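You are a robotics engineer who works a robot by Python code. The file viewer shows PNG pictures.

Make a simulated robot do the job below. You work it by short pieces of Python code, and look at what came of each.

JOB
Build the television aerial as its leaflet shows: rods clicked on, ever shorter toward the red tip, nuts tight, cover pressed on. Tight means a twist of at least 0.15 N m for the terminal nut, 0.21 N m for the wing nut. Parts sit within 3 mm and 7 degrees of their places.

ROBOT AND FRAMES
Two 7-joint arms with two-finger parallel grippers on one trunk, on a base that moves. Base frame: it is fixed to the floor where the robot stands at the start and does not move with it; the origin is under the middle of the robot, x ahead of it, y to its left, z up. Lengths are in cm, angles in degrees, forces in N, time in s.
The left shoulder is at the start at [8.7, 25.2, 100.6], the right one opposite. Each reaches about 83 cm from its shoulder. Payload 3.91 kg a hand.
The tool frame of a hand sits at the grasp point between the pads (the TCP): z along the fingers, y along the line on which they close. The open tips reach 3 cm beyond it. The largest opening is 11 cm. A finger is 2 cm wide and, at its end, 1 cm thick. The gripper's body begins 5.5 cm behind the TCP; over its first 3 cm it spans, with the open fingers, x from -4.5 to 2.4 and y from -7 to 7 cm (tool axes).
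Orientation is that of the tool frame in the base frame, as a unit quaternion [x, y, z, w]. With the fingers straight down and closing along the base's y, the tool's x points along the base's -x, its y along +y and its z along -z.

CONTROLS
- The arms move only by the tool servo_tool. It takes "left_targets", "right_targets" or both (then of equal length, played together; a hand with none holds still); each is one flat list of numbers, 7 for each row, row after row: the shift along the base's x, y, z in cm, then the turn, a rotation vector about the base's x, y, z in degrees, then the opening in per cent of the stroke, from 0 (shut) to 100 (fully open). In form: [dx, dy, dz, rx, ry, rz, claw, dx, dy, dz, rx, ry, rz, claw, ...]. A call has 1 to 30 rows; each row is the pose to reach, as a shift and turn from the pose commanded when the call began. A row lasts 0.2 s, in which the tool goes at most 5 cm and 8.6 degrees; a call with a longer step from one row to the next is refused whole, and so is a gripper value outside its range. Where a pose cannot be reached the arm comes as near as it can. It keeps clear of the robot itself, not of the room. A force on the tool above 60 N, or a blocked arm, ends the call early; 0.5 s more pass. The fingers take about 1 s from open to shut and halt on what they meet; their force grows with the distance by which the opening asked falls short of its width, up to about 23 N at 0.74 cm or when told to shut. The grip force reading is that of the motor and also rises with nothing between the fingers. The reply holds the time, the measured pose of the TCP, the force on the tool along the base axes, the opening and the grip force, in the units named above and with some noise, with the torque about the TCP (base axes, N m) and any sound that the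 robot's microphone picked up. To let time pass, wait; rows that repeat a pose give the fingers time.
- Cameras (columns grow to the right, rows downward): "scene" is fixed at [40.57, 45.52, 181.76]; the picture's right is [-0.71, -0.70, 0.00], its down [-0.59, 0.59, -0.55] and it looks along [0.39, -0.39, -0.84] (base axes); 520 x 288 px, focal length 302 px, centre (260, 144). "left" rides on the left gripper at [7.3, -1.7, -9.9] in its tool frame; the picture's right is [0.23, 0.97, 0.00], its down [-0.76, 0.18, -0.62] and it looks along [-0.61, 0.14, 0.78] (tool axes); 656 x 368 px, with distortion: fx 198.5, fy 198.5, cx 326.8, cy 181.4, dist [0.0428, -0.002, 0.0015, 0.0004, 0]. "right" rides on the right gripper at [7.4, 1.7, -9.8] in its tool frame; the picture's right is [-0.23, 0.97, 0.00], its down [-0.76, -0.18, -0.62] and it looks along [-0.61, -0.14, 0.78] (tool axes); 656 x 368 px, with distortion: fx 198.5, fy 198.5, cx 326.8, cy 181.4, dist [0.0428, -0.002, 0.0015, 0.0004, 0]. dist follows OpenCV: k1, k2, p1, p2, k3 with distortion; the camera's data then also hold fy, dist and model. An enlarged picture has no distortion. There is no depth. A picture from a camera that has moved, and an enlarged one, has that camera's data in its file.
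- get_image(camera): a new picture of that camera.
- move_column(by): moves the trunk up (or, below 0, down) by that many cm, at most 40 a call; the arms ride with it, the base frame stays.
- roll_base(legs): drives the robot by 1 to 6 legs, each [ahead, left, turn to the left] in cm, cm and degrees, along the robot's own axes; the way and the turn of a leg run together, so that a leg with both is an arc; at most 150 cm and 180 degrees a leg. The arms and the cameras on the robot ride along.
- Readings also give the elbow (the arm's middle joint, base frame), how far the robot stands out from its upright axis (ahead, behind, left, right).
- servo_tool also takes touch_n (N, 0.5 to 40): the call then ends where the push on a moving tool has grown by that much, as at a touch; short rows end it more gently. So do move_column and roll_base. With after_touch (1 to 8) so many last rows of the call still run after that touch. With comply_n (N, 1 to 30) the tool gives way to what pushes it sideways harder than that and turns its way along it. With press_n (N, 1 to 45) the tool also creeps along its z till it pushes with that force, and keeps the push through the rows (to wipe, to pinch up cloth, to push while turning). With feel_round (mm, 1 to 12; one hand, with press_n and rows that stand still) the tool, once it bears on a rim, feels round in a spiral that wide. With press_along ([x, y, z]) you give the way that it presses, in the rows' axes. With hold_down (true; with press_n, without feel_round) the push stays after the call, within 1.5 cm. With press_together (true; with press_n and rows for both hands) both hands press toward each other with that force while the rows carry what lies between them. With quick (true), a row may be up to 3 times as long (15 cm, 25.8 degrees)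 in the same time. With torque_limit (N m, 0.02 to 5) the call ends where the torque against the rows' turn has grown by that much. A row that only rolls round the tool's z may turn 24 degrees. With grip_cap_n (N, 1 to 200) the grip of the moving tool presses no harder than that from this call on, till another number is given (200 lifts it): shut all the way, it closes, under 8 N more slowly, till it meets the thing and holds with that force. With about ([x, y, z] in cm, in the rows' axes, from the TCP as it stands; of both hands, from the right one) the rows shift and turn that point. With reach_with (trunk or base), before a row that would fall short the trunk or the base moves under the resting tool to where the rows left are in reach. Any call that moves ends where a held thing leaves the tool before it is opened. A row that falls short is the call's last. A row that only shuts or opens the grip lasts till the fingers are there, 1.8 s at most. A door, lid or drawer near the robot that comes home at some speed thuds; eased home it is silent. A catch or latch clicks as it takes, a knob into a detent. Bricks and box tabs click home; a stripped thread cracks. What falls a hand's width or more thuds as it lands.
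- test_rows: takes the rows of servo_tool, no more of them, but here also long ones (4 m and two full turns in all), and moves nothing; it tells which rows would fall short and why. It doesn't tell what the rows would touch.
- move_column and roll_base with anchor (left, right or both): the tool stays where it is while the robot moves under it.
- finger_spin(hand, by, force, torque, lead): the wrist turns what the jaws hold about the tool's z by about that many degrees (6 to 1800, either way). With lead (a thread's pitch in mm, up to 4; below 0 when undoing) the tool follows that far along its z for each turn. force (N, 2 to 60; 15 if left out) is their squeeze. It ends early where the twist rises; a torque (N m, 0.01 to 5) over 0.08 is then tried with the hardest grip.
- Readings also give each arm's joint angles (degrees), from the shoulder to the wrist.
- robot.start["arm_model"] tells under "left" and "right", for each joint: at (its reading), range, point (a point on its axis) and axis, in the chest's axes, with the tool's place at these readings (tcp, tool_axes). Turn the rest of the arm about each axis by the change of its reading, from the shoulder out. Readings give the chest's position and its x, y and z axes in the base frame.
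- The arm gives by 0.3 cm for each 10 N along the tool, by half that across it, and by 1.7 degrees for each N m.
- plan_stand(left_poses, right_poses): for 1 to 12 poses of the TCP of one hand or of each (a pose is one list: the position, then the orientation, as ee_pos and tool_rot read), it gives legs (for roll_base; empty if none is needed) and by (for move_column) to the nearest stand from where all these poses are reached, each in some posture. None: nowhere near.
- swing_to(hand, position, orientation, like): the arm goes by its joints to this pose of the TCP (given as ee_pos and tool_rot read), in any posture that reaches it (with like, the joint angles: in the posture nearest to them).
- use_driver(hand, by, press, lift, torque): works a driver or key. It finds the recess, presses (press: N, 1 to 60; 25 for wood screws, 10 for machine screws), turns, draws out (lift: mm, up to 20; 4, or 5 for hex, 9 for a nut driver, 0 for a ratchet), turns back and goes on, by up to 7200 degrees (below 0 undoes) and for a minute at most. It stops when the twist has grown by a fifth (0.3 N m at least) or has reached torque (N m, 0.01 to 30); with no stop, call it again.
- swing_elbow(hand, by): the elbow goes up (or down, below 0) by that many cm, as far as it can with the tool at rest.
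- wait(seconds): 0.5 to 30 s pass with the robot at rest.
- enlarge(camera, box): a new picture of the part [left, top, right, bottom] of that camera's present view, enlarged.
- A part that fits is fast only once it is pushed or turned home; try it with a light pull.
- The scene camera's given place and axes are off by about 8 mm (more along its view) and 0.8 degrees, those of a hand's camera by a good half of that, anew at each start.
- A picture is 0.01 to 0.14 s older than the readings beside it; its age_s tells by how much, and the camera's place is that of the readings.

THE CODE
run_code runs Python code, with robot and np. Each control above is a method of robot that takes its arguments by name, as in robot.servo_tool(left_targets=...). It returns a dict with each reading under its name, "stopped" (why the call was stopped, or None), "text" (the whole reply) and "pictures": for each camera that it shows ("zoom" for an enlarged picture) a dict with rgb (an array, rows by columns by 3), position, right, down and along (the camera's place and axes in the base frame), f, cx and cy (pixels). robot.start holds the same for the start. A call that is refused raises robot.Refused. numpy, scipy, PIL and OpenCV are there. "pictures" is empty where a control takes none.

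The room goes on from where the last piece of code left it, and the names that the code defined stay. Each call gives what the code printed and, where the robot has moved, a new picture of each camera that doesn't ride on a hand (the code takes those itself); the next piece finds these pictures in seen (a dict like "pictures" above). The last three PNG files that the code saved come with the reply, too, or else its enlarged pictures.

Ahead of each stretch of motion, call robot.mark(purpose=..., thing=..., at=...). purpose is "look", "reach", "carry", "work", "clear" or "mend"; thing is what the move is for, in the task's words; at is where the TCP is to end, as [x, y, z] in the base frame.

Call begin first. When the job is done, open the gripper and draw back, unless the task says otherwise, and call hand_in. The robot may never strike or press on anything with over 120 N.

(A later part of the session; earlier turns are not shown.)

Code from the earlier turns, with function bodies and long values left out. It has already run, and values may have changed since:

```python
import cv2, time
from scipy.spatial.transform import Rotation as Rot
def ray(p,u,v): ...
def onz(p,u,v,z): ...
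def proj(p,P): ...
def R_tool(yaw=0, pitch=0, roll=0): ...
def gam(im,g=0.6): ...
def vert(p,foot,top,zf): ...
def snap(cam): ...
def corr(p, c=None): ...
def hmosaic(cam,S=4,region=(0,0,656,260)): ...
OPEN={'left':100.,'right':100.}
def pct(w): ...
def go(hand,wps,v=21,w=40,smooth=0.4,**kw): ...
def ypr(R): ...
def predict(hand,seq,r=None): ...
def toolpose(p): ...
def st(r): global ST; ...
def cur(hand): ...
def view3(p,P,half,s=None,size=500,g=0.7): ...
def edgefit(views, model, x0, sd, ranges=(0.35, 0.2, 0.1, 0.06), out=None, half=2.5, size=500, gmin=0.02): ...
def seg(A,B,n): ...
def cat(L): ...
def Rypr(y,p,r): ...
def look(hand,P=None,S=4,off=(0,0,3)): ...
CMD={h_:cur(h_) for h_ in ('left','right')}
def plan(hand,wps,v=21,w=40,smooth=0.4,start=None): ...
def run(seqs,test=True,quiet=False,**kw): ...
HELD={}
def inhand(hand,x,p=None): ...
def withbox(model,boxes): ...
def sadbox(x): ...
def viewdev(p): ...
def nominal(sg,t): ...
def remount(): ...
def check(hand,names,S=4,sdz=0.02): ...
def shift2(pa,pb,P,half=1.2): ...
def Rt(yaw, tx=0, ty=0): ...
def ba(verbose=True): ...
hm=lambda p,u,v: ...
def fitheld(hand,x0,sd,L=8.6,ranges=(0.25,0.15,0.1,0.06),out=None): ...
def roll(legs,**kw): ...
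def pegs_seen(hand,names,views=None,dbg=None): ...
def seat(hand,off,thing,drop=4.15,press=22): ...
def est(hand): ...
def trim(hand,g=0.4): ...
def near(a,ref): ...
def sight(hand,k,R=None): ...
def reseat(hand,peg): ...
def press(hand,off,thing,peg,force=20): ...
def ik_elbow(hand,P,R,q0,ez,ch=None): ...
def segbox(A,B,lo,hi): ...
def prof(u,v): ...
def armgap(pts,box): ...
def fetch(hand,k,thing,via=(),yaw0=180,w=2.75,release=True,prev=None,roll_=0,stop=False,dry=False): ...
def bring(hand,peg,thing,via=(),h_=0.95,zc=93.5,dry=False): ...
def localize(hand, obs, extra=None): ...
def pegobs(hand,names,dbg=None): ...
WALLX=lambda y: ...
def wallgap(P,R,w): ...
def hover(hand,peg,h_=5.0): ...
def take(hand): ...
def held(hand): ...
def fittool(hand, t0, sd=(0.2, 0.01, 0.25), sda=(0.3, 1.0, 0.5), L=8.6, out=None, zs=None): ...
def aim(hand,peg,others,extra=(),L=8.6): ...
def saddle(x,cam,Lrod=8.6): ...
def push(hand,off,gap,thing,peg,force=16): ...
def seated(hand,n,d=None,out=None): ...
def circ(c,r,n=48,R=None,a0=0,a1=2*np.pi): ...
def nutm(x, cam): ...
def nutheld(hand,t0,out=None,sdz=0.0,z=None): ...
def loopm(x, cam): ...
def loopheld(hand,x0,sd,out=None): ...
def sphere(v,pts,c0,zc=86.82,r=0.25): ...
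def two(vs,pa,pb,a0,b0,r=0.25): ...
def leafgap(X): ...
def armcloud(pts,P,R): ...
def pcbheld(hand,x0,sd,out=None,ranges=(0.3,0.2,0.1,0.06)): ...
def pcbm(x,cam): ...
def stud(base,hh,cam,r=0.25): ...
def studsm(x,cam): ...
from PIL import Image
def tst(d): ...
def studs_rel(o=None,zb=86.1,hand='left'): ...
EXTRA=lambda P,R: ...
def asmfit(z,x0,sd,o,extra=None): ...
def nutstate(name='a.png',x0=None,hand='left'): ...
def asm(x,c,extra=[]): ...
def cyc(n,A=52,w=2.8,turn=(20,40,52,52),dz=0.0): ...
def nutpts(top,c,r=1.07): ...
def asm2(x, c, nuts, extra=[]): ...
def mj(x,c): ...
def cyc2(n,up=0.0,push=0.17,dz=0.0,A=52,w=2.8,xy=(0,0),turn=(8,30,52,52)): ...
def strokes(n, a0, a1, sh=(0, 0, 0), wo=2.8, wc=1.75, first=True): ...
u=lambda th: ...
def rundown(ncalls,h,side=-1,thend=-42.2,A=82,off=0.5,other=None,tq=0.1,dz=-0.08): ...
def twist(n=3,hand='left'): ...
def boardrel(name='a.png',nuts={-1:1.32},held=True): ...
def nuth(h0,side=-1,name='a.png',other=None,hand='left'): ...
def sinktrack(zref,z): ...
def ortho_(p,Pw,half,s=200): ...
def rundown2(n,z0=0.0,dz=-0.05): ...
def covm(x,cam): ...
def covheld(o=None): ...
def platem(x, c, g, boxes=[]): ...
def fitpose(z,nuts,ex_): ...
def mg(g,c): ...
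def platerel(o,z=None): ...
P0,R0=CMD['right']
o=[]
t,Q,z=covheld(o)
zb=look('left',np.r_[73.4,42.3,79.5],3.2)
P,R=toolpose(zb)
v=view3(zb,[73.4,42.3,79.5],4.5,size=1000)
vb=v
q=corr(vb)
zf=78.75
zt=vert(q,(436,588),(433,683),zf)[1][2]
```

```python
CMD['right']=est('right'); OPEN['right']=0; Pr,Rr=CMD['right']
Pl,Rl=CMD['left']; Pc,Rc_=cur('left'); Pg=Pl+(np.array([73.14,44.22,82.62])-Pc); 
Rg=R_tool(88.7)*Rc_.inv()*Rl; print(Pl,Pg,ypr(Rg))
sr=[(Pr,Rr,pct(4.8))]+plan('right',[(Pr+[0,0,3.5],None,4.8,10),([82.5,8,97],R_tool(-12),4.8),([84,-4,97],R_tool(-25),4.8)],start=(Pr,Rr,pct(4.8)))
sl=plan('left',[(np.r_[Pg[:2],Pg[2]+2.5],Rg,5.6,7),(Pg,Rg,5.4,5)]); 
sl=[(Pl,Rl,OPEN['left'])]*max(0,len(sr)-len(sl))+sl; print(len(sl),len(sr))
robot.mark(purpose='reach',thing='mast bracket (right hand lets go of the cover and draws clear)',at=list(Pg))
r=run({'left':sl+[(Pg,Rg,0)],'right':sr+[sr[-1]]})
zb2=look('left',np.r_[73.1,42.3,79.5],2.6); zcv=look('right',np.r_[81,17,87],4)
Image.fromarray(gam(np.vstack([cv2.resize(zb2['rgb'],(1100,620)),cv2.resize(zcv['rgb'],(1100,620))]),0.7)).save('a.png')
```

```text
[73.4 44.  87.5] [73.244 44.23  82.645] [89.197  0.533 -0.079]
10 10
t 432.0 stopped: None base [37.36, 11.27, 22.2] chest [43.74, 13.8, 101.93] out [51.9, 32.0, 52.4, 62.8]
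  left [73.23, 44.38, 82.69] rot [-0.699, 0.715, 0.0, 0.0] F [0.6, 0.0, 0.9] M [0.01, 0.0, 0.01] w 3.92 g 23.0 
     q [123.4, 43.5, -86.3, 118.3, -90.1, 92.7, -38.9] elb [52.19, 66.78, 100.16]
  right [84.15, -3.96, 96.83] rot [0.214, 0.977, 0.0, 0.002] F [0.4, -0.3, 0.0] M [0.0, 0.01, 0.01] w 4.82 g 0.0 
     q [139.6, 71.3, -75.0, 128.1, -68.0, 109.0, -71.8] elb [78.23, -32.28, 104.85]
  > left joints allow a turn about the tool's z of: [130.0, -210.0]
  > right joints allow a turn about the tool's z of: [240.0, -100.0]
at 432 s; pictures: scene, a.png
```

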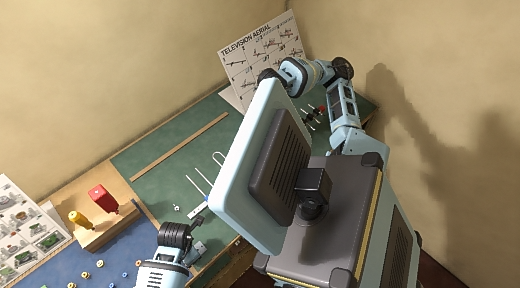

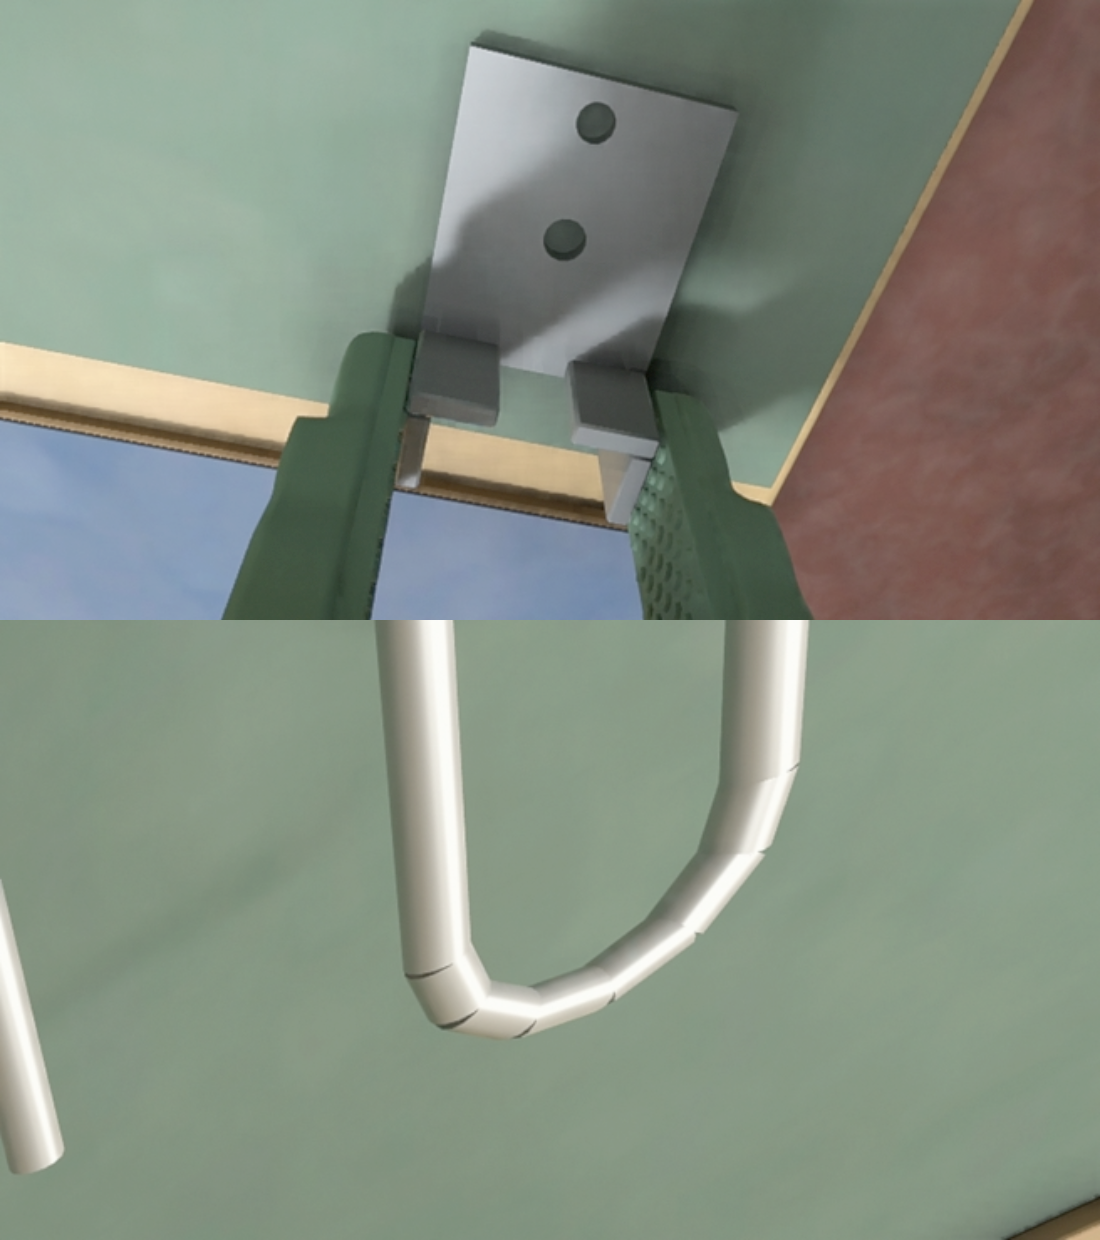

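```python
def brm(x,cam):
    # origin: big hole centre on the plate top; local y toward the uprights
    R=Rypr(*x[3:6]); hw,yf,yb,rb,rs,ds,H=x[6:13]; c=R.inv().apply(cam-x[:3])
    S_=[circ((0,0,0),rb,48),circ((0,-ds,0),rs,44),seg((-hw*.95,yf,0),(hw*.95,yf,0),40),seg((hw,yf,0),(hw,yb-.2,0),40),seg((-hw,yf,0),(-hw,yb-.2,0),40),
        seg((0.75,yb,0),(hw-.1,yb,0),14),seg((-0.75,yb,0),(-hw+.1,yb,0),14),seg((0.75,yb,H),(hw-.1,yb,H),14),seg((-0.75,yb,H),(-hw+.1,yb,H),14)]
    X,T=cat(S_); return x[:3]+R.apply(X),R.apply(T),[]
o=[]; xb1,e=edgefit([zb,zb2],brm,[73.07,41.47,78.8,-1.3,0,0,2.0,-2.42,2.04,.335,.285,1.8,2.2],[.3,.3,.3,2,0,0,0.003,.1,.1,.03,.03,.05,.2],out=o,half=3.5,size=550,ranges=(0.3,0.2,0.12)); print(xb1.round(3))
xb1,e=edgefit([zb],brm,xb1,[.3,.3,.3,2,0,0,0.003,.1,.1,.03,.03,.05,.2],out=o,half=3.5,size=550,ranges=(0.2,0.12,0.08,0.05)); print(xb1.round(3),e.round(3)); BS=xb1[6:]
def brheld(o=None,z=None):
    z=z or look('left',None,3,off=(2.0,0,3.6)); P,R=toolpose(z); t,Q=HELD['left']
    x,e=edgefit([z],brm,np.r_[P+R.apply(t),(R*Q).as_euler('ZYX',degrees=True),BS],[.2,.2,.2,1,2,1]+[0]*7,out=o,half=3.5,size=550,ranges=(0.25,0.15,0.08,0.05))
    t=R.inv().apply(x[:3]-P); Q=R.inv()*Rypr(*x[3:6]); HELD['left']=(t,Q); print('bracket',x[:6].round(3),e[:6].round(3),'in hand',t.round(3),'tool',P.round(2),np.round(ypr(R),2)); return x,z
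P,R=cur('left'); HELD['left']=(R.inv().apply(xb1[:3]-P),R.inv()*Rypr(-1.3,0,0)); x,z=brheld(o)
Image.fromarray(np.hstack(o[-2:])).save('b.png')
trim('left',0.5); P0,R0=CMD['left']
robot.mark(purpose='carry',thing='mast bracket',at=[81.56,37.4,89.5])
r=go('left',[(P0+[0,0,3],None,None,12),([74.2,42,90.5],None,None),([76.8,38.6,92.8],None,None,12)])
zs=hmosaic('left',4,(130,0,430,200)); zs['w']=ST['left_width']; Image.fromarray(gam(zs['rgb'],0.8)).save('a.png')
```

```text
[73.089 41.42  78.861 -1.318  0.     0.     2.012 -2.414  2.039  0.337  0.287  1.805  2.252]
[73.092 41.426 78.903 -1.61   0.     0.     2.012 -2.408  2.022  0.334  0.286  1.8    2.264] [0.004 0.009 0.031 0.047 0.    0.    0.003 0.005 0.007 0.002 0.002 0.005 0.014]
bracket [73.098 41.374 78.942 -0.921 -0.342  0.355] [0.001 0.002 0.007 0.047 0.185 0.139] in hand [ 2.919 -0.009  3.701] tool [73.15 44.3  82.64] [88.65 -0.06 -0.07]
t 433.8 stopped: None base [37.36, 11.27, 22.2] chest [43.76, 13.83, 101.83] out [53.1, 32.0, 45.8, 62.8]
  left [76.8, 38.46, 92.66] rot [-0.699, 0.715, 0.0, 0.0] F [0.4, 0.1, -0.9] M [0.01, 0.0, -0.01] w 3.92 g 22.6 
     q [133.6, 30.1, -80.6, 107.9, -78.9, 100.5, -34.2] elb [58.16, 62.29, 105.82]
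  > left joints allow a turn about the tool's z of: [140.0, -210.0]
at 434 s; pictures: scene, b.png, a.png
```

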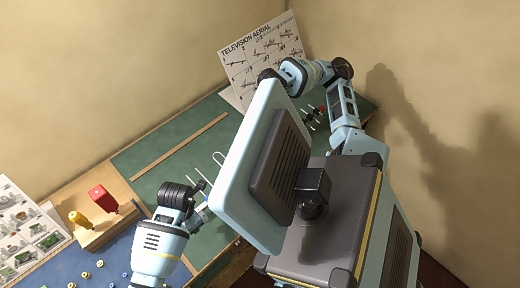

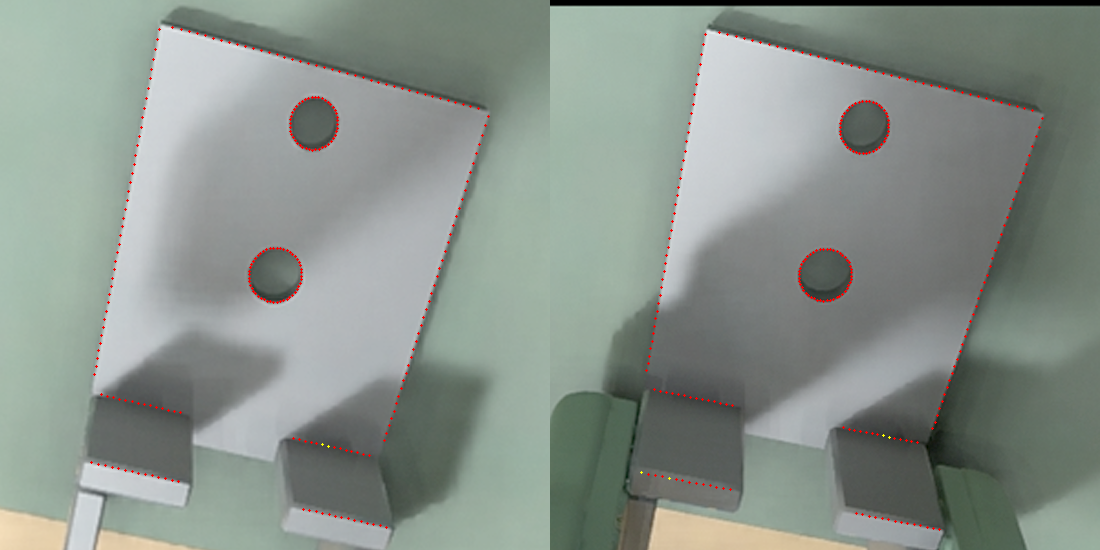

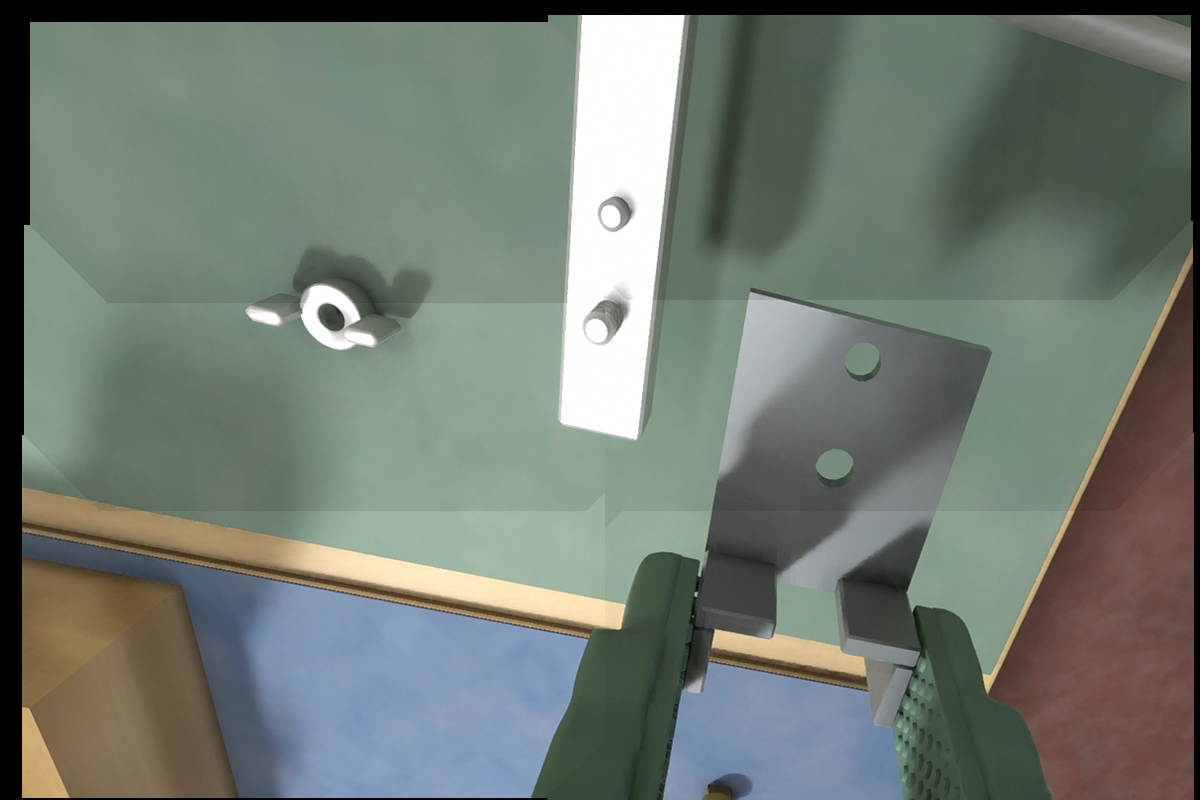

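```python
zs1=look('left',np.r_[81.5,34.3,85.9],6); zw1=look('left',np.r_[89.5,37.5,79.5],6)
vs=view3(zs1,[81.5,34.5,85.8],2.8,size=800); vw=view3(zw1,[89.5,37.5,79.5],2.5,size=800)
Image.fromarray(np.hstack([vs['rgb'],vw['rgb']])).save('a.png'); print(corr(zs1)['position'])
```

```text
[ 78.684  30.656 102.885]
at 434 s; pictures: a.png
```

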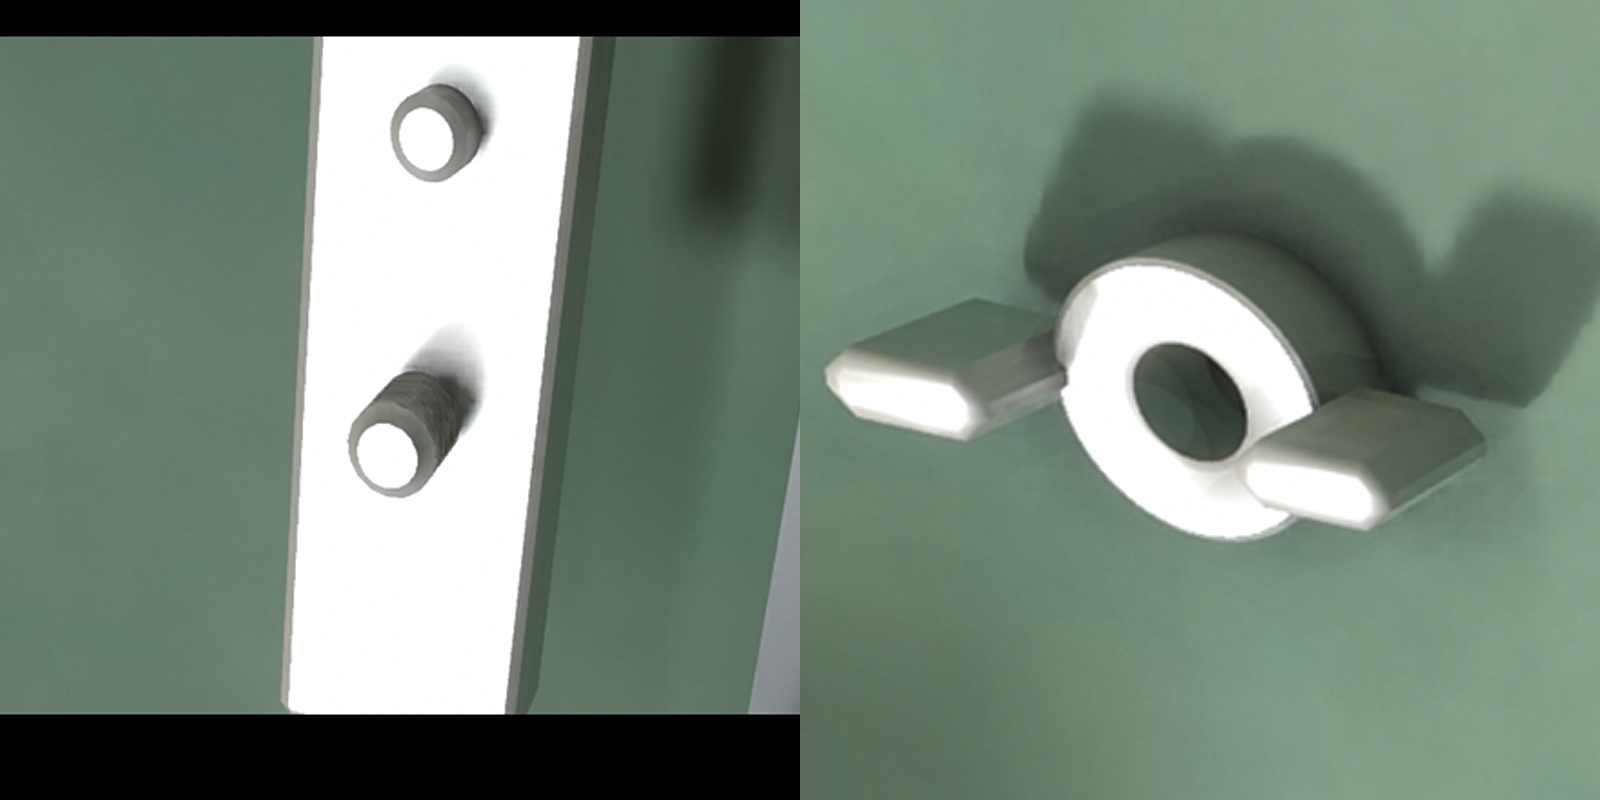

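```python
def rearm(x,cam,boxes=[]):
    # origin: stud base centre on the boom top
    R=Rypr(x[3],0,0); hw,ye,h1,r1,f1,ds,h2,r2,f2=x[4:13]; c=R.inv().apply(cam-x[:3]); I=Rot.identity()
    a1=np.arctan2(c[1],c[0]); a2=np.arctan2(c[1]+ds,c[0])
    S_=[seg((hw,-4.5,0),(hw,ye-.2,0),50),seg((-hw,-4.5,0),(-hw,ye-.2,0),50),seg((-hw+.1,ye,0),(hw-.1,ye,0),16),circ((0,0,h1),f1,30),circ((0,-ds,h2),f2,30),
        circ((0,0,0),r1,20,I,a1-1.3,a1+1.3),circ((0,-ds,0),r2,20,I,a2-1.3,a2+1.3),circ((0,0,h1-0.16),r1,20,I,a1+np.pi-1.3,a1+np.pi+1.3),circ((0,-ds,h2-0.16),r2,20,I,a2+np.pi-1.3,a2+np.pi+1.3)]
    X,T=cat(S_); return x[:3]+R.apply(X),R.apply(T),boxes
q=corr(vs); print(onz(q,428,408,85.35),onz(q,440,128,85.35),vert(q,(428,410),(387,456),85.35),vert(q,(440,128),(426,139),85.35))
zs2=look('left',np.r_[81.5,34.3,85.9],4.5); b0=onz(q,428,412,85.35)
o=[]; xr,e=edgefit([zs2],rearm,[*b0,-1.24,0.82,2.4,1.5,0.3,0.19,1.8,0.55,0.27,0.18],[.2,.2,.2,1,.05,.3,.3,.02,.03,0.005,.2,.02,.03],out=o,half=3.2,size=700,ranges=(0.15,0.1,0.07,0.04)); print(xr.round(3),e.round(3))
x,z=brheld(o); print('stud - hole',(xr[:3]-x[:3]).round(3))
Image.fromarray(np.hstack([o[0],cv2.resize(o[1],(700,700))])).save('a.png')
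```

```text
[81.374 34.613 85.35 ] [81.41  32.885 85.35 ] (array([81.373, 34.626, 85.35 ]), array([81.388, 34.616, 86.869])) (array([81.41 , 32.885, 85.35 ]), array([81.405, 32.891, 85.927]))
[81.437 34.682 85.308 -1.279  0.826  2.37   1.292  0.29   0.201  1.8    0.7    0.253  0.172] [0.009 0.012 0.056 0.039 0.003 0.009 0.014 0.002 0.002 0.005 0.014 0.002 0.002]
bracket [76.773 35.493 88.982 -1.109  0.219  0.819] [0.002 0.003 0.009 0.057 0.256 0.158] in hand [ 2.908 -0.01   3.739] tool [76.84 38.4  92.72] [88.54 -0.    0.04]
stud - hole [ 4.665 -0.811 -3.674]
at 434 s; pictures: a.png
```

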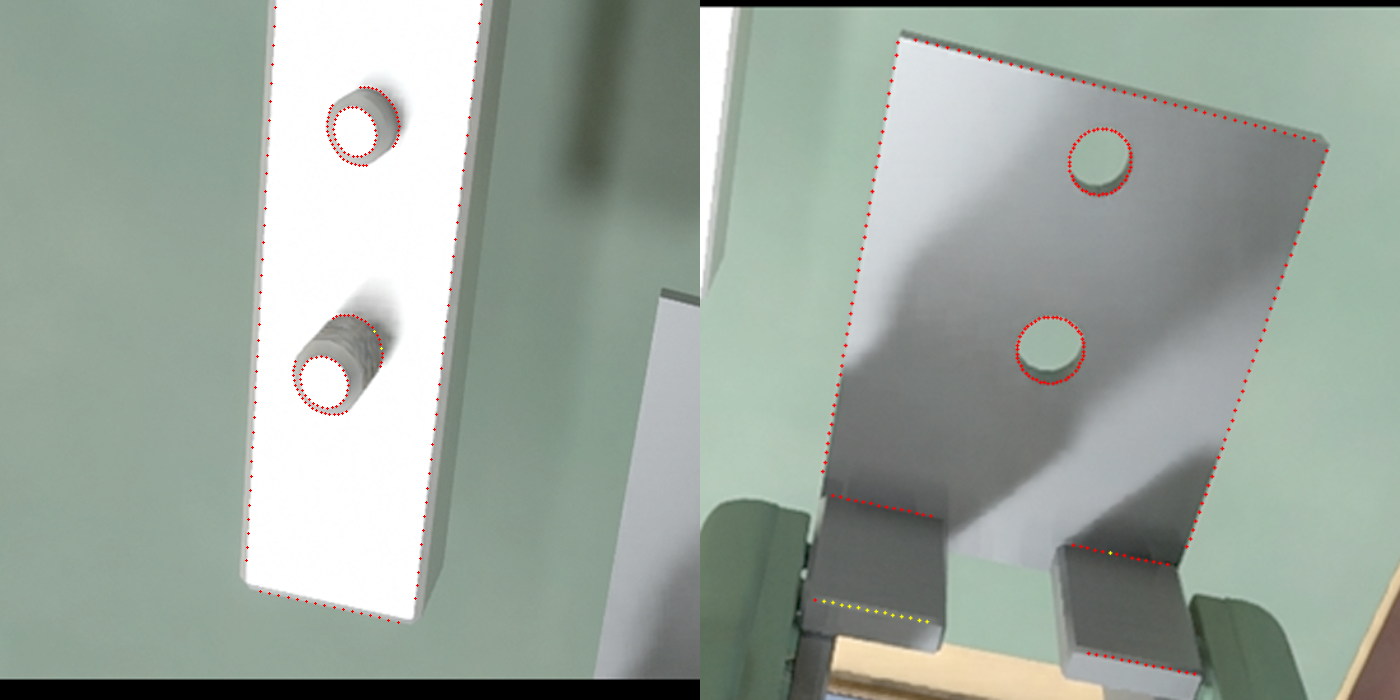

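```python
P0,R0=CMD['left']; s=np.array([4.665,-0.811,0])
r=go('left',[(P0+s-[0,0,0.3],None,None,9),(P0+s-[0,0,1.75],None,None,3)])
def rearrel(o):
    z=look('left',np.r_[81.45,33.6,86.2],4); x,_=brheld(o,z); Rb=Rypr(*x[3:6])
    def m(y,c):
        R=Rypr(y[3],0,0); S_=[seg((xr[4],-4.8,0),(xr[4],-2.5,0),24),seg((-xr[4],-4.8,0),(-xr[4],-2.5,0),24)]
        X,T=cat(S_); X=y[:3]+R.apply(X); T=R.apply(T); X2,T2=cat([circ(y[:3]+[0,0,xr[6]],xr[8],30),circ(y[:3]+R.apply([0,-1.8,xr[10]]),xr[12],30)])
        return np.r_[X,X2],np.r_[T,T2],[]
    return z,x,m
o=[]; z,x,m=rearrel(o)
v=view3(z,[81.45,33.3,86.5],2.6,size=800); im=v['rgb'].copy(); q=corr(v)
for a in proj(q,m(xr[:4],None)[0]): cv2.circle(im,(int(a[0]),int(a[1])),1,(255,0,0),-1)
Image.fromarray(np.hstack([v['rgb'],im])).save('a.png')
```

```text
t 435.8 stopped: None base [37.36, 11.27, 22.2] chest [43.76, 13.83, 101.83] out [57.0, 32.0, 42.7, 62.8]
  left [81.34, 37.71, 90.75] rot [-0.699, 0.715, 0.0, 0.0] F [0.1, -0.5, -1.5] M [0.03, 0.0, -0.03] w 3.92 g 23.0 
     q [131.6, 24.3, -82.4, 97.9, -82.8, 99.2, -39.1] elb [60.43, 59.81, 104.27]
  > left joints allow a turn about the tool's z of: [130.0, -210.0]
bracket [81.326 34.846 87.03  -0.866 -0.024  0.615] [0.002 0.003 0.011 0.051 0.297 0.251] in hand [2.902 0.002 3.759] tool [81.4  37.75 90.79] [88.59 -0.01  0.  ]
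at 436 s; pictures: scene, a.png
```

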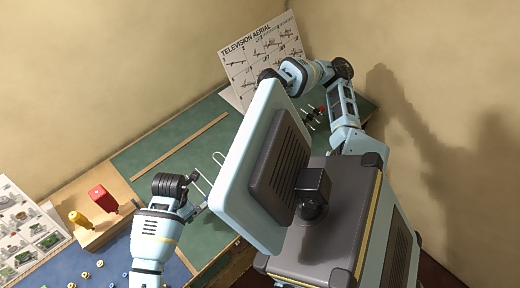

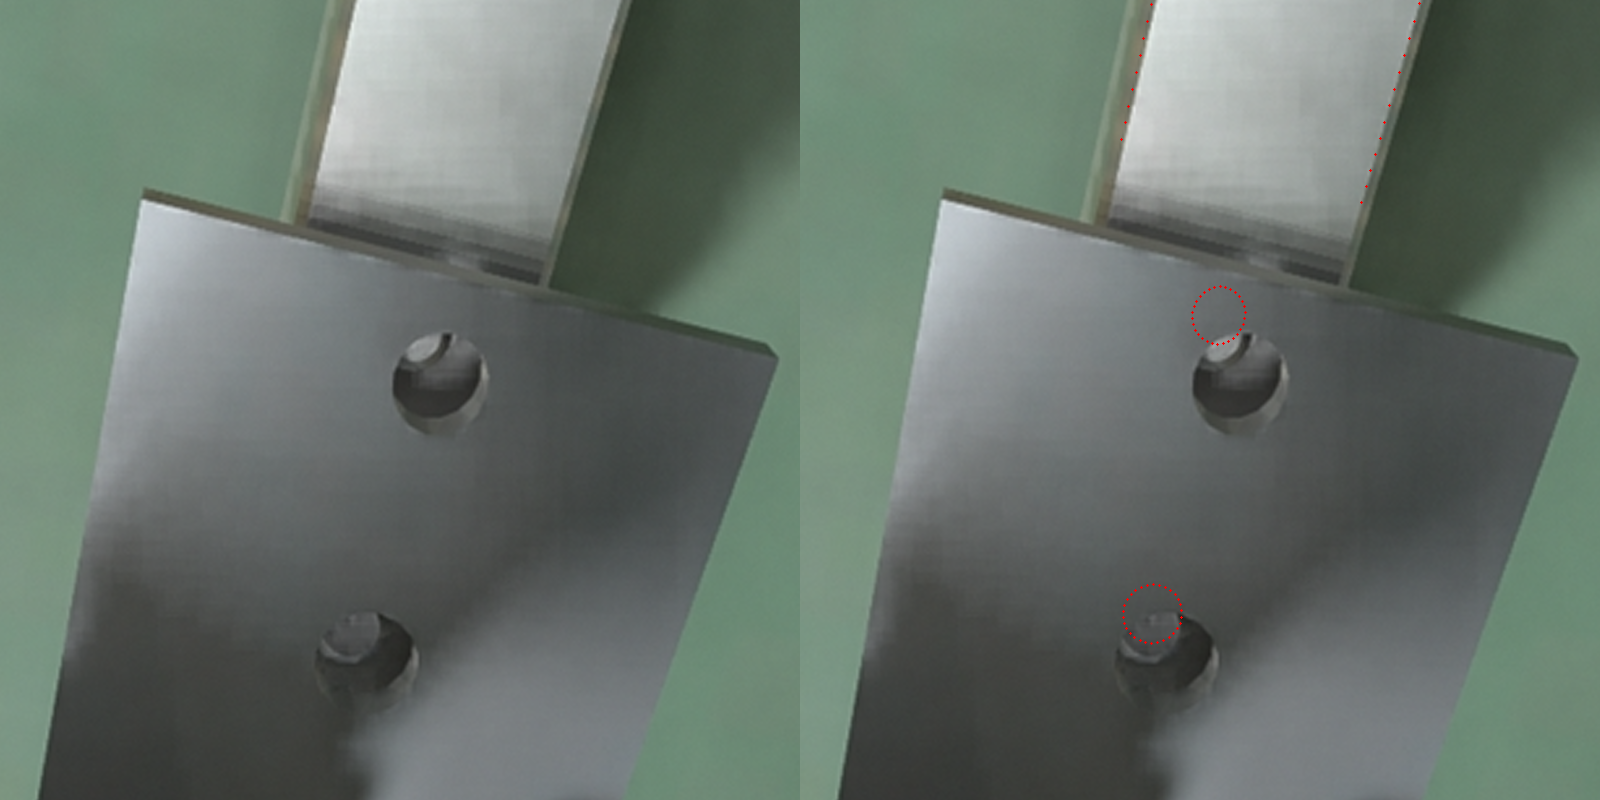

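```python
a=onz(q,350,626,86.58); b=onz(q,416,333,86.0); print(a,b,a-x[:3],b-(x[:3]+Rypr(*x[3:6]).apply([0,-1.8,0])))
s=np.r_[(a-x[:3])[:2],0]; s[0]=0.085; print(s)
P0,R0=CMD['left']; Rn=Rot.from_euler('z',-0.25,degrees=True)*R0; s=s+[0.013,0,0]
seq=[(P0+s,Rn,0),(P0+s,Rn,0)]+[(P0+s-[0,0,d],Rn,0) for d in np.arange(0.15,1.9,0.2)]
r=run({'left':seq},touch_n=3.5)
o=[]; z,x,m=rearrel(o); v=view3(z,[81.45,33.9,85.8],2.8,size=800); Image.fromarray(gam(v['rgb'],0.8)).save('a.png')
```

```text
[81.433 34.771 86.58 ] [81.388 32.99  86.   ] [ 0.107 -0.075 -0.45 ] [ 0.089 -0.057 -1.01 ]
[ 0.085 -0.075  0.   ]
t 438.8 stopped: stopped in row 11 (left hand): the force on the tool changed by as much as was asked; the commanded pose now lies on the row's line, as far along as the tool got base [37.36, 11.27, 22.2] chest [43.75, 13.82, 101.83] out [57.1, 32.0, 42.7, 62.8]
  left [81.47, 37.68, 89.31] rot [-0.699, 0.715, 0.0, 0.0] F [-0.2, 0.1, 0.6] M [-0.01, 0.0, 0.0] w 3.92 g 22.6 
     q [130.2, 24.4, -83.1, 98.3, -84.3, 98.0, -39.1] elb [60.41, 59.99, 103.58]
  > left joints allow a turn about the tool's z of: [130.0, -210.0]
  > stopped in row 11 (left hand): the force on the tool changed by as much as was asked; the commanded pose now lies on the row's line, as far along as the tool got
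bracket [81.479 34.751 85.541 -0.921  0.403  0.849] [0.002 0.003 0.01  0.052 0.273 0.175] in hand [2.898 0.001 3.756] tool [81.55 37.66 89.29] [88.61 -0.17  0.03]
at 439 s; pictures: scene, a.png
```

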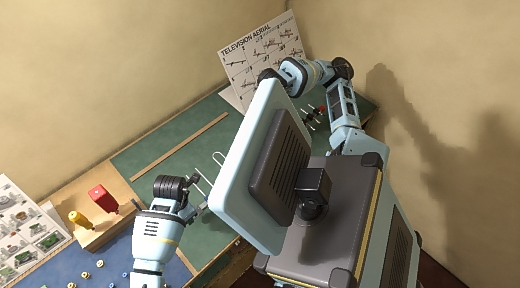

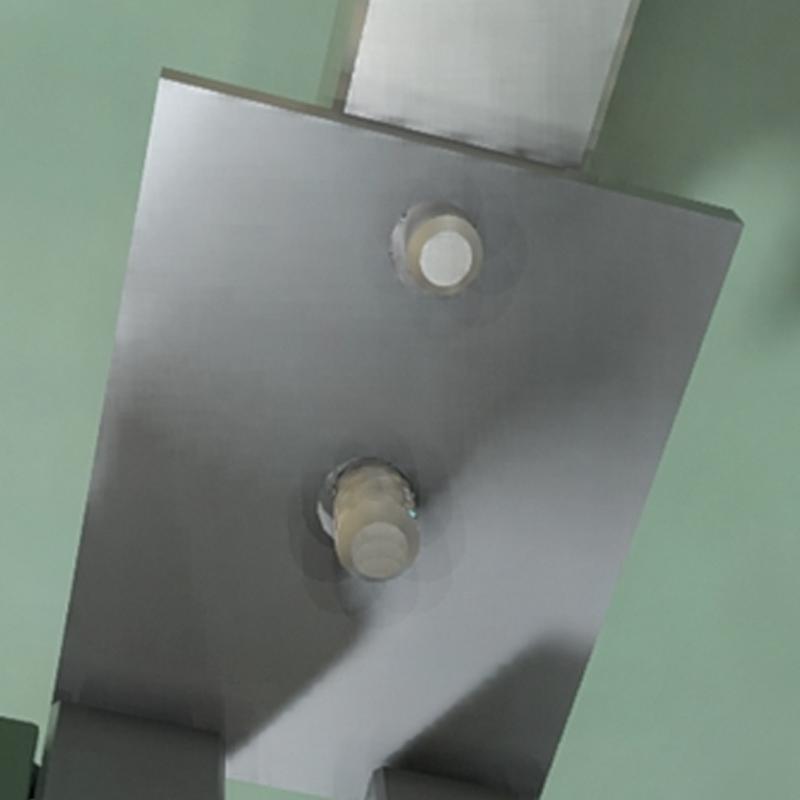

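```python
zw2=look('left',np.r_[89.5,37.5,79.5],6); vw2=view3(zw2,[89.5,37.5,79.5],2.5,size=800)
Image.fromarray(gam(np.hstack([vw['rgb'],vw2['rgb']]),0.8)).save('a.png')
q=corr(vw)
for zt in (80.1,80.3,80.5): print(zt,[onz(q,*uv,zt)[:2].round(2).tolist() for uv in((32,372),(172,415),(447,475),(578,510))])
for zt in (79.2,79.4,79.6): print(zt,onz(q,390,400,zt).round(2),onz(q,262,330,zt).round(2),onz(q,500,480,zt).round(2))
print(corr(zw2)['position'])
```

```text
80.1 [[91.38, 37.61], [90.59, 37.69], [89.0, 37.71], [88.23, 37.75]]
80.3 [[91.27, 37.55], [90.49, 37.63], [88.91, 37.64], [88.15, 37.69]]
80.5 [[91.16, 37.49], [90.39, 37.57], [88.82, 37.58], [88.06, 37.63]]
79.2 [89.7 37.6 79.2] [90.43 37.34 79.2 ] [89.08 37.95 79.2 ]
79.4 [89.61 37.54 79.4 ] [90.33 37.29 79.4 ] [88.99 37.89 79.4 ]
79.6 [89.51 37.48 79.6 ] [90.23 37.23 79.6 ] [88.9  37.82 79.6 ]
[83.404 29.947 99.476]
at 439 s; pictures: a.png
```

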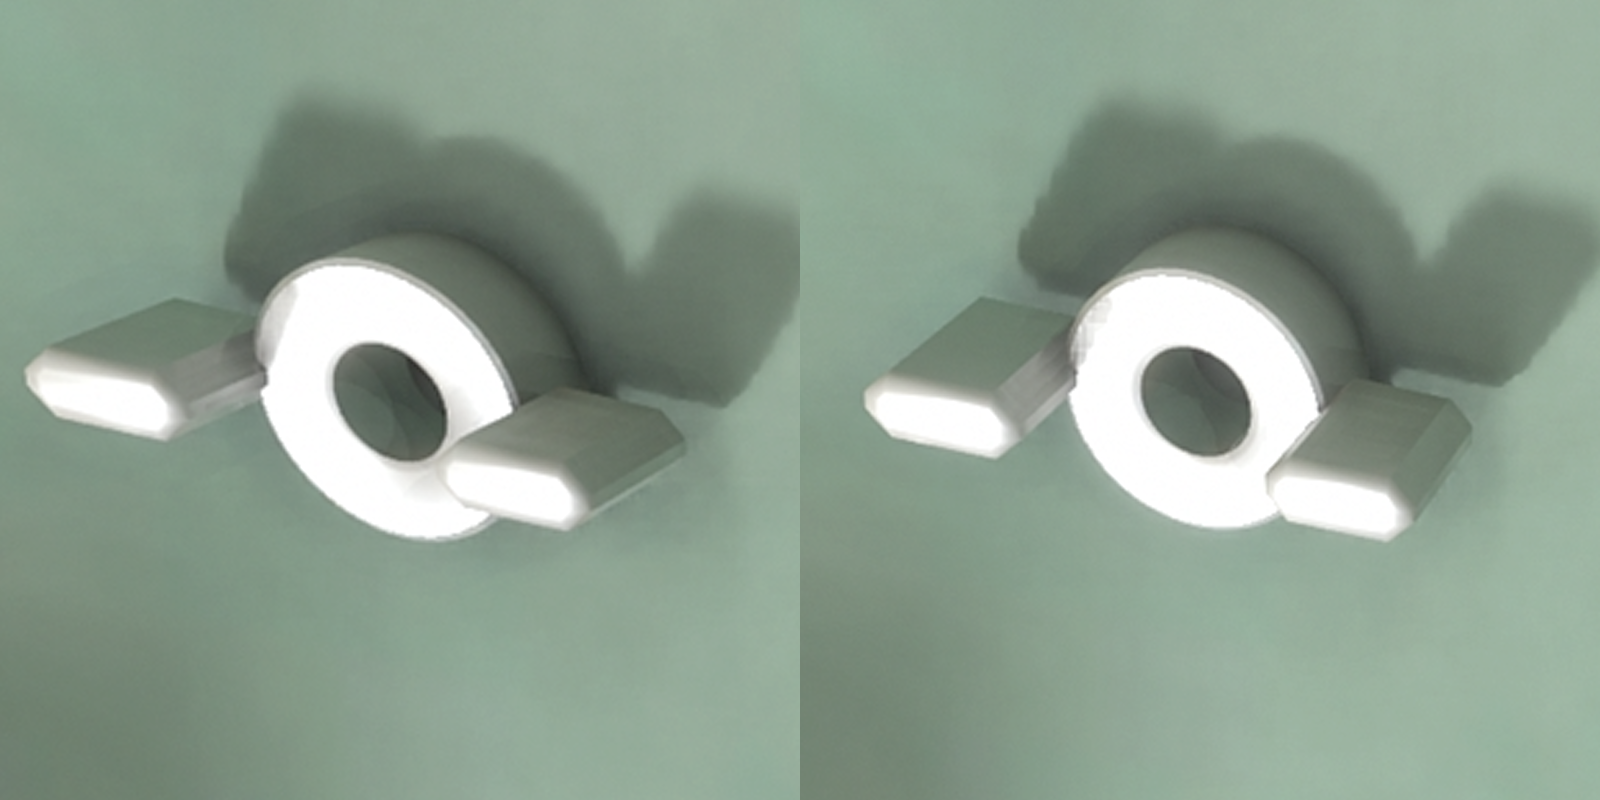

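```python
zbr=z; xbr=x.copy(); q=corr(v)
print('stud top',onz(q,379,549,xbr[2]+1.03).round(3),'pin top',onz(q,446,259,xbr[2]+0.43).round(3),'hole',xbr[:3].round(3))
CMD['left']=est('left'); OPEN['left']=0; P0,R0=CMD['left']; WN=np.array([89.62,37.58]); Ry=R_tool(177.5)
seq=[(P0,R0,pct(5.0))]+plan('left',[(P0+[0,0,3.0],None,5.0,10),([85.5,37.6,93],R_tool(125),3.0),([*WN,91],R_tool(165),1.8),([*WN,87.5],Ry,1.8),([*WN,85.2],Ry,1.8,7)],start=(P0,R0,pct(5.0)))
ex=[(np.r_[WN,82.4],Ry,0),(np.r_[WN,92],R_tool(200),0)]+[(np.array([81.45,34.75,zz_]),R_tool(y_),0) for zz_,y_ in((92,265),(89.5,265),(89.5,180),(89.5,90),(89.5,0),(89.5,-35))]
print(len(seq),tst({'left':seq+ex})); print([p[0].round(0)[-1] for p in predict('left',seq+ex)][-8:])
robot.mark(purpose='reach',thing='wing nut',at=[*WN,82.5])
r=run({'left':seq})
zw3=look('left',np.r_[WN,79.5],6); vw3=view3(zw3,[*WN,79.5],2.5,size=800); zq=look('left',np.r_[81.5,35.5,86],5)
Image.fromarray(np.hstack([gam(vw3['rgb'],0.8),gam(view3(zq,[81.5,35.5,86],4,size=800)['rgb'],0.7)])).save('a.png')
```

```text
stud top [81.45  34.687 86.571] pin top [81.405 32.903 85.971] hole [81.479 34.751 85.541]
18 every row is in reach
[np.float64(38.0), np.float64(59.0), np.float64(139.0), np.float64(140.0), np.float64(55.0), np.float64(-34.0), np.float64(-124.0), np.float64(-159.0)]
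t 442.9 stopped: None base [37.36, 11.27, 22.2] chest [43.62, 13.84, 102.36] out [68.3, 31.9, 36.9, 62.8]
  left [89.77, 37.61, 85.44] rot [1.0, -0.023, -0.002, 0.0] F [0.2, -0.3, -0.6] M [0.01, -0.01, 0.01] w 1.77 g 0.1 
     q [127.7, 13.9, -88.6, 75.8, -88.0, 92.9, 37.1] elb [64.32, 54.71, 102.76]
  > left joints allow a turn about the tool's z of: [200.0, -130.0]
at 443 s; pictures: scene, a.png
```

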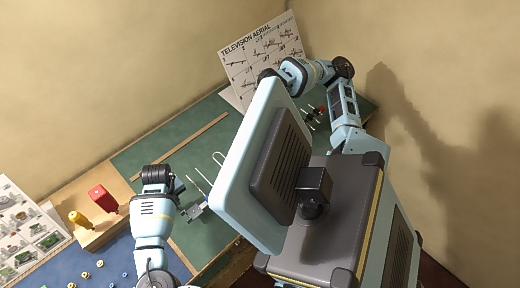

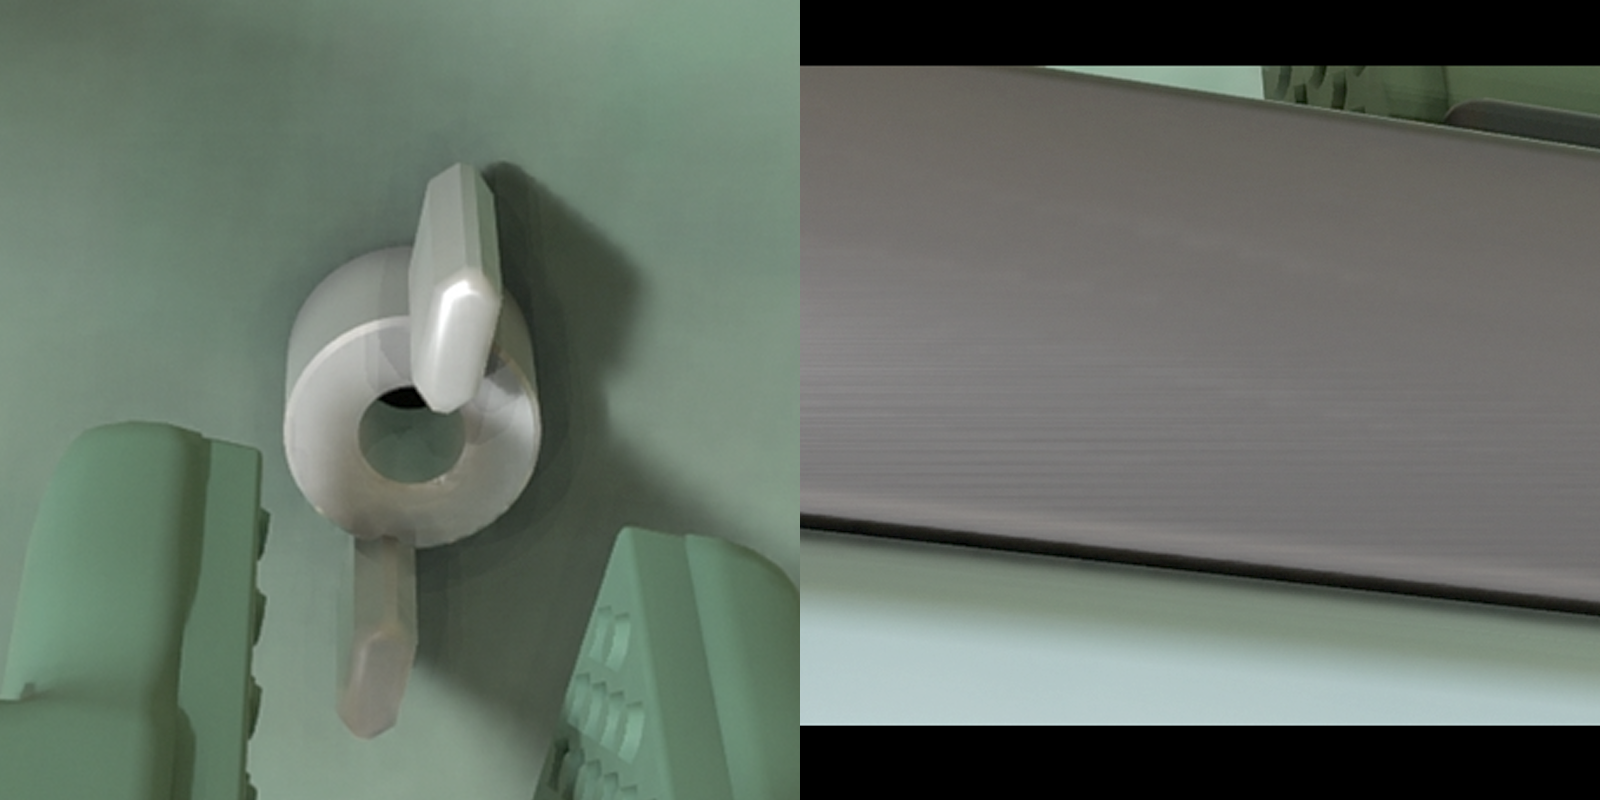

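```python
def wingm(x,cam):
    # origin: hub top centre ; x: 3 yaw,4,5 tilt, 6 R,7 r,8 hub h,9 wing top,10 wing bottom,11 ri,12 ro,13 half thick
    R=Rypr(*x[3:6]); Rh,rh,hh,wt,wb,ri,ro,ht=x[6:14]; c=R.inv().apply(cam-x[:3]); I=Rot.identity(); a=np.arctan2(c[1],c[0]); k=0.17; e=0.06
    S_=[circ((0,0,0),Rh,60,I),circ((0,0,0),rh,40,I),circ((0,0,-hh),Rh,30,I,a-1.25,a+1.25)]; B=[]
    for s in(1,-1):
        Hx=[(ri,e),(ri+k,ht),(ro-k,ht),(ro,e),(ro,-e),(ro-k,-ht),(ri+k,-ht),(ri,-e)]; Hx=[np.array([s*p[0],s*p[1]]) for p in Hx]
        for i in range(8):
            p0,p1=Hx[i],Hx[(i+1)%8]; S_.append(seg((*(p0*.9+p1*.1),wt),(*(p0*.1+p1*.9),wt),7 if i%4==1 else 3))
        S_.append(seg((s*ro,-e,wb),(s*ro,e,wb),3)); S_.append(seg((s*(ro-k),ht,wb),(s*ro,e,wb),3)); S_.append(seg((s*(ro-k),-ht,wb),(s*ro,-e,wb),3))
        B.append((x[:3]+R.apply([s*(ri+ro)/2,0,(wt+wb)/2]),R,((ro-ri)/2-0.1,ht-0.03,(wt-wb)/2-0.03)))
    B+=[(x[:3]+R.apply([0,0,-hh/2]),R*Rypr(a_,0,0),(Rh*.68,Rh*.68,hh/2-.03)) for a_ in(0,22,45,67)]
    X,T=cat(S_); return x[:3]+R.apply(X),R.apply(T),B
q1,q3=corr(vw),corr(vw3)
def tri2(a,b):
    o1,d1=ray(q1,*a); o2,d2=ray(q3,*b); t=np.linalg.lstsq(np.c_[d1,-d2],o2-o1,rcond=None)[0]; return ((o1+d1*t[0]+o2+d2*t[1])/2).round(2)
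hubc=tri2((390,402),(411,435)); print('hub',hubc,'wing tips',tri2((28,372),(470,268)),tri2((580,513),(367,738)),tri2((180,422),(445,410)))
VW=[zw3,zw1,zw2]; CW=[corr(p)['position'] for p in VW]
def mw(x,c):
    i=int(np.argmin([np.linalg.norm(c-p) for p in CW])); y=x[:14].copy()
    if i: y[:3]+=x[11+3*i:14+3*i]
    return wingm(y,c)
o=[]; xw,e=edgefit(VW,mw,np.r_[hubc,-2.5,0,0,.78,.33,.85,.9,-.45,.72,1.6,.2,np.zeros(6)],np.r_[.15,.15,.15,2,0,0,.05,.03,.1,.15,.15,.08,.08,.03,[.1]*6],out=o,half=2.3,size=550,ranges=(0.15,0.1,0.07,0.04)); print(xw.round(3)); print(e.round(3)); P,R=toolpose(zw3); print(P,ypr(R),xw[:3]-P)
Image.fromarray(np.hstack(o)).save('a.png')
```

```text
hub [89.48 37.48 79.67] wing tips [91.07 37.45 80.68] [87.94 37.51 80.81] [90.21 37.48 80.78]
[89.498 37.484 79.696 -0.989  0.     0.     0.797  0.332  1.018  1.074 -0.48   0.71   1.583  0.19  -0.011 -0.006 -0.034  0.011  0.011 -0.14 ]
[0.027 0.006 0.054 0.05  0.    0.    0.003 0.001 0.008 0.005 0.011 0.004 0.006 0.001 0.062 0.028 0.036 0.047 0.031 0.029]
[89.633 37.611 85.444] [177.317   0.206  -0.087] [-0.135 -0.127 -5.748]
at 443 s; pictures: a.png
```

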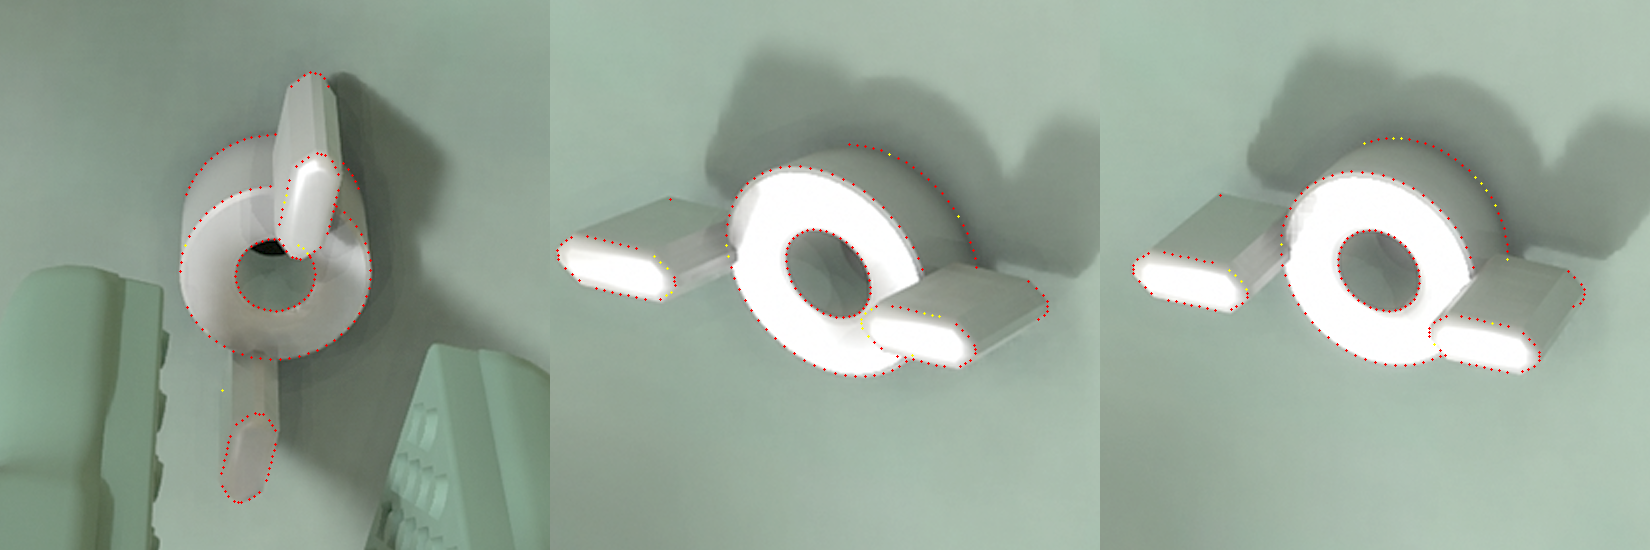

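```python
pl=snap('left'); pr=snap('right')
Image.fromarray(np.vstack([gam(pl['rgb'],0.7),gam(pr['rgb'],0.7)])).resize((1312,1472)).save('a.png')
print(proj(corr(pl),np.array([[85,18.7,85.8],[77,18.7,85.8]])),proj(corr(pr),np.array([[85,15.1,85.8],[77,15.1,85.8]])))
```

```text
[[539.444 257.8  ]
 [478.071 296.978]] [[ 573.47   -79.217]
 [ 580.532 -329.089]]
at 443 s; pictures: a.png
```

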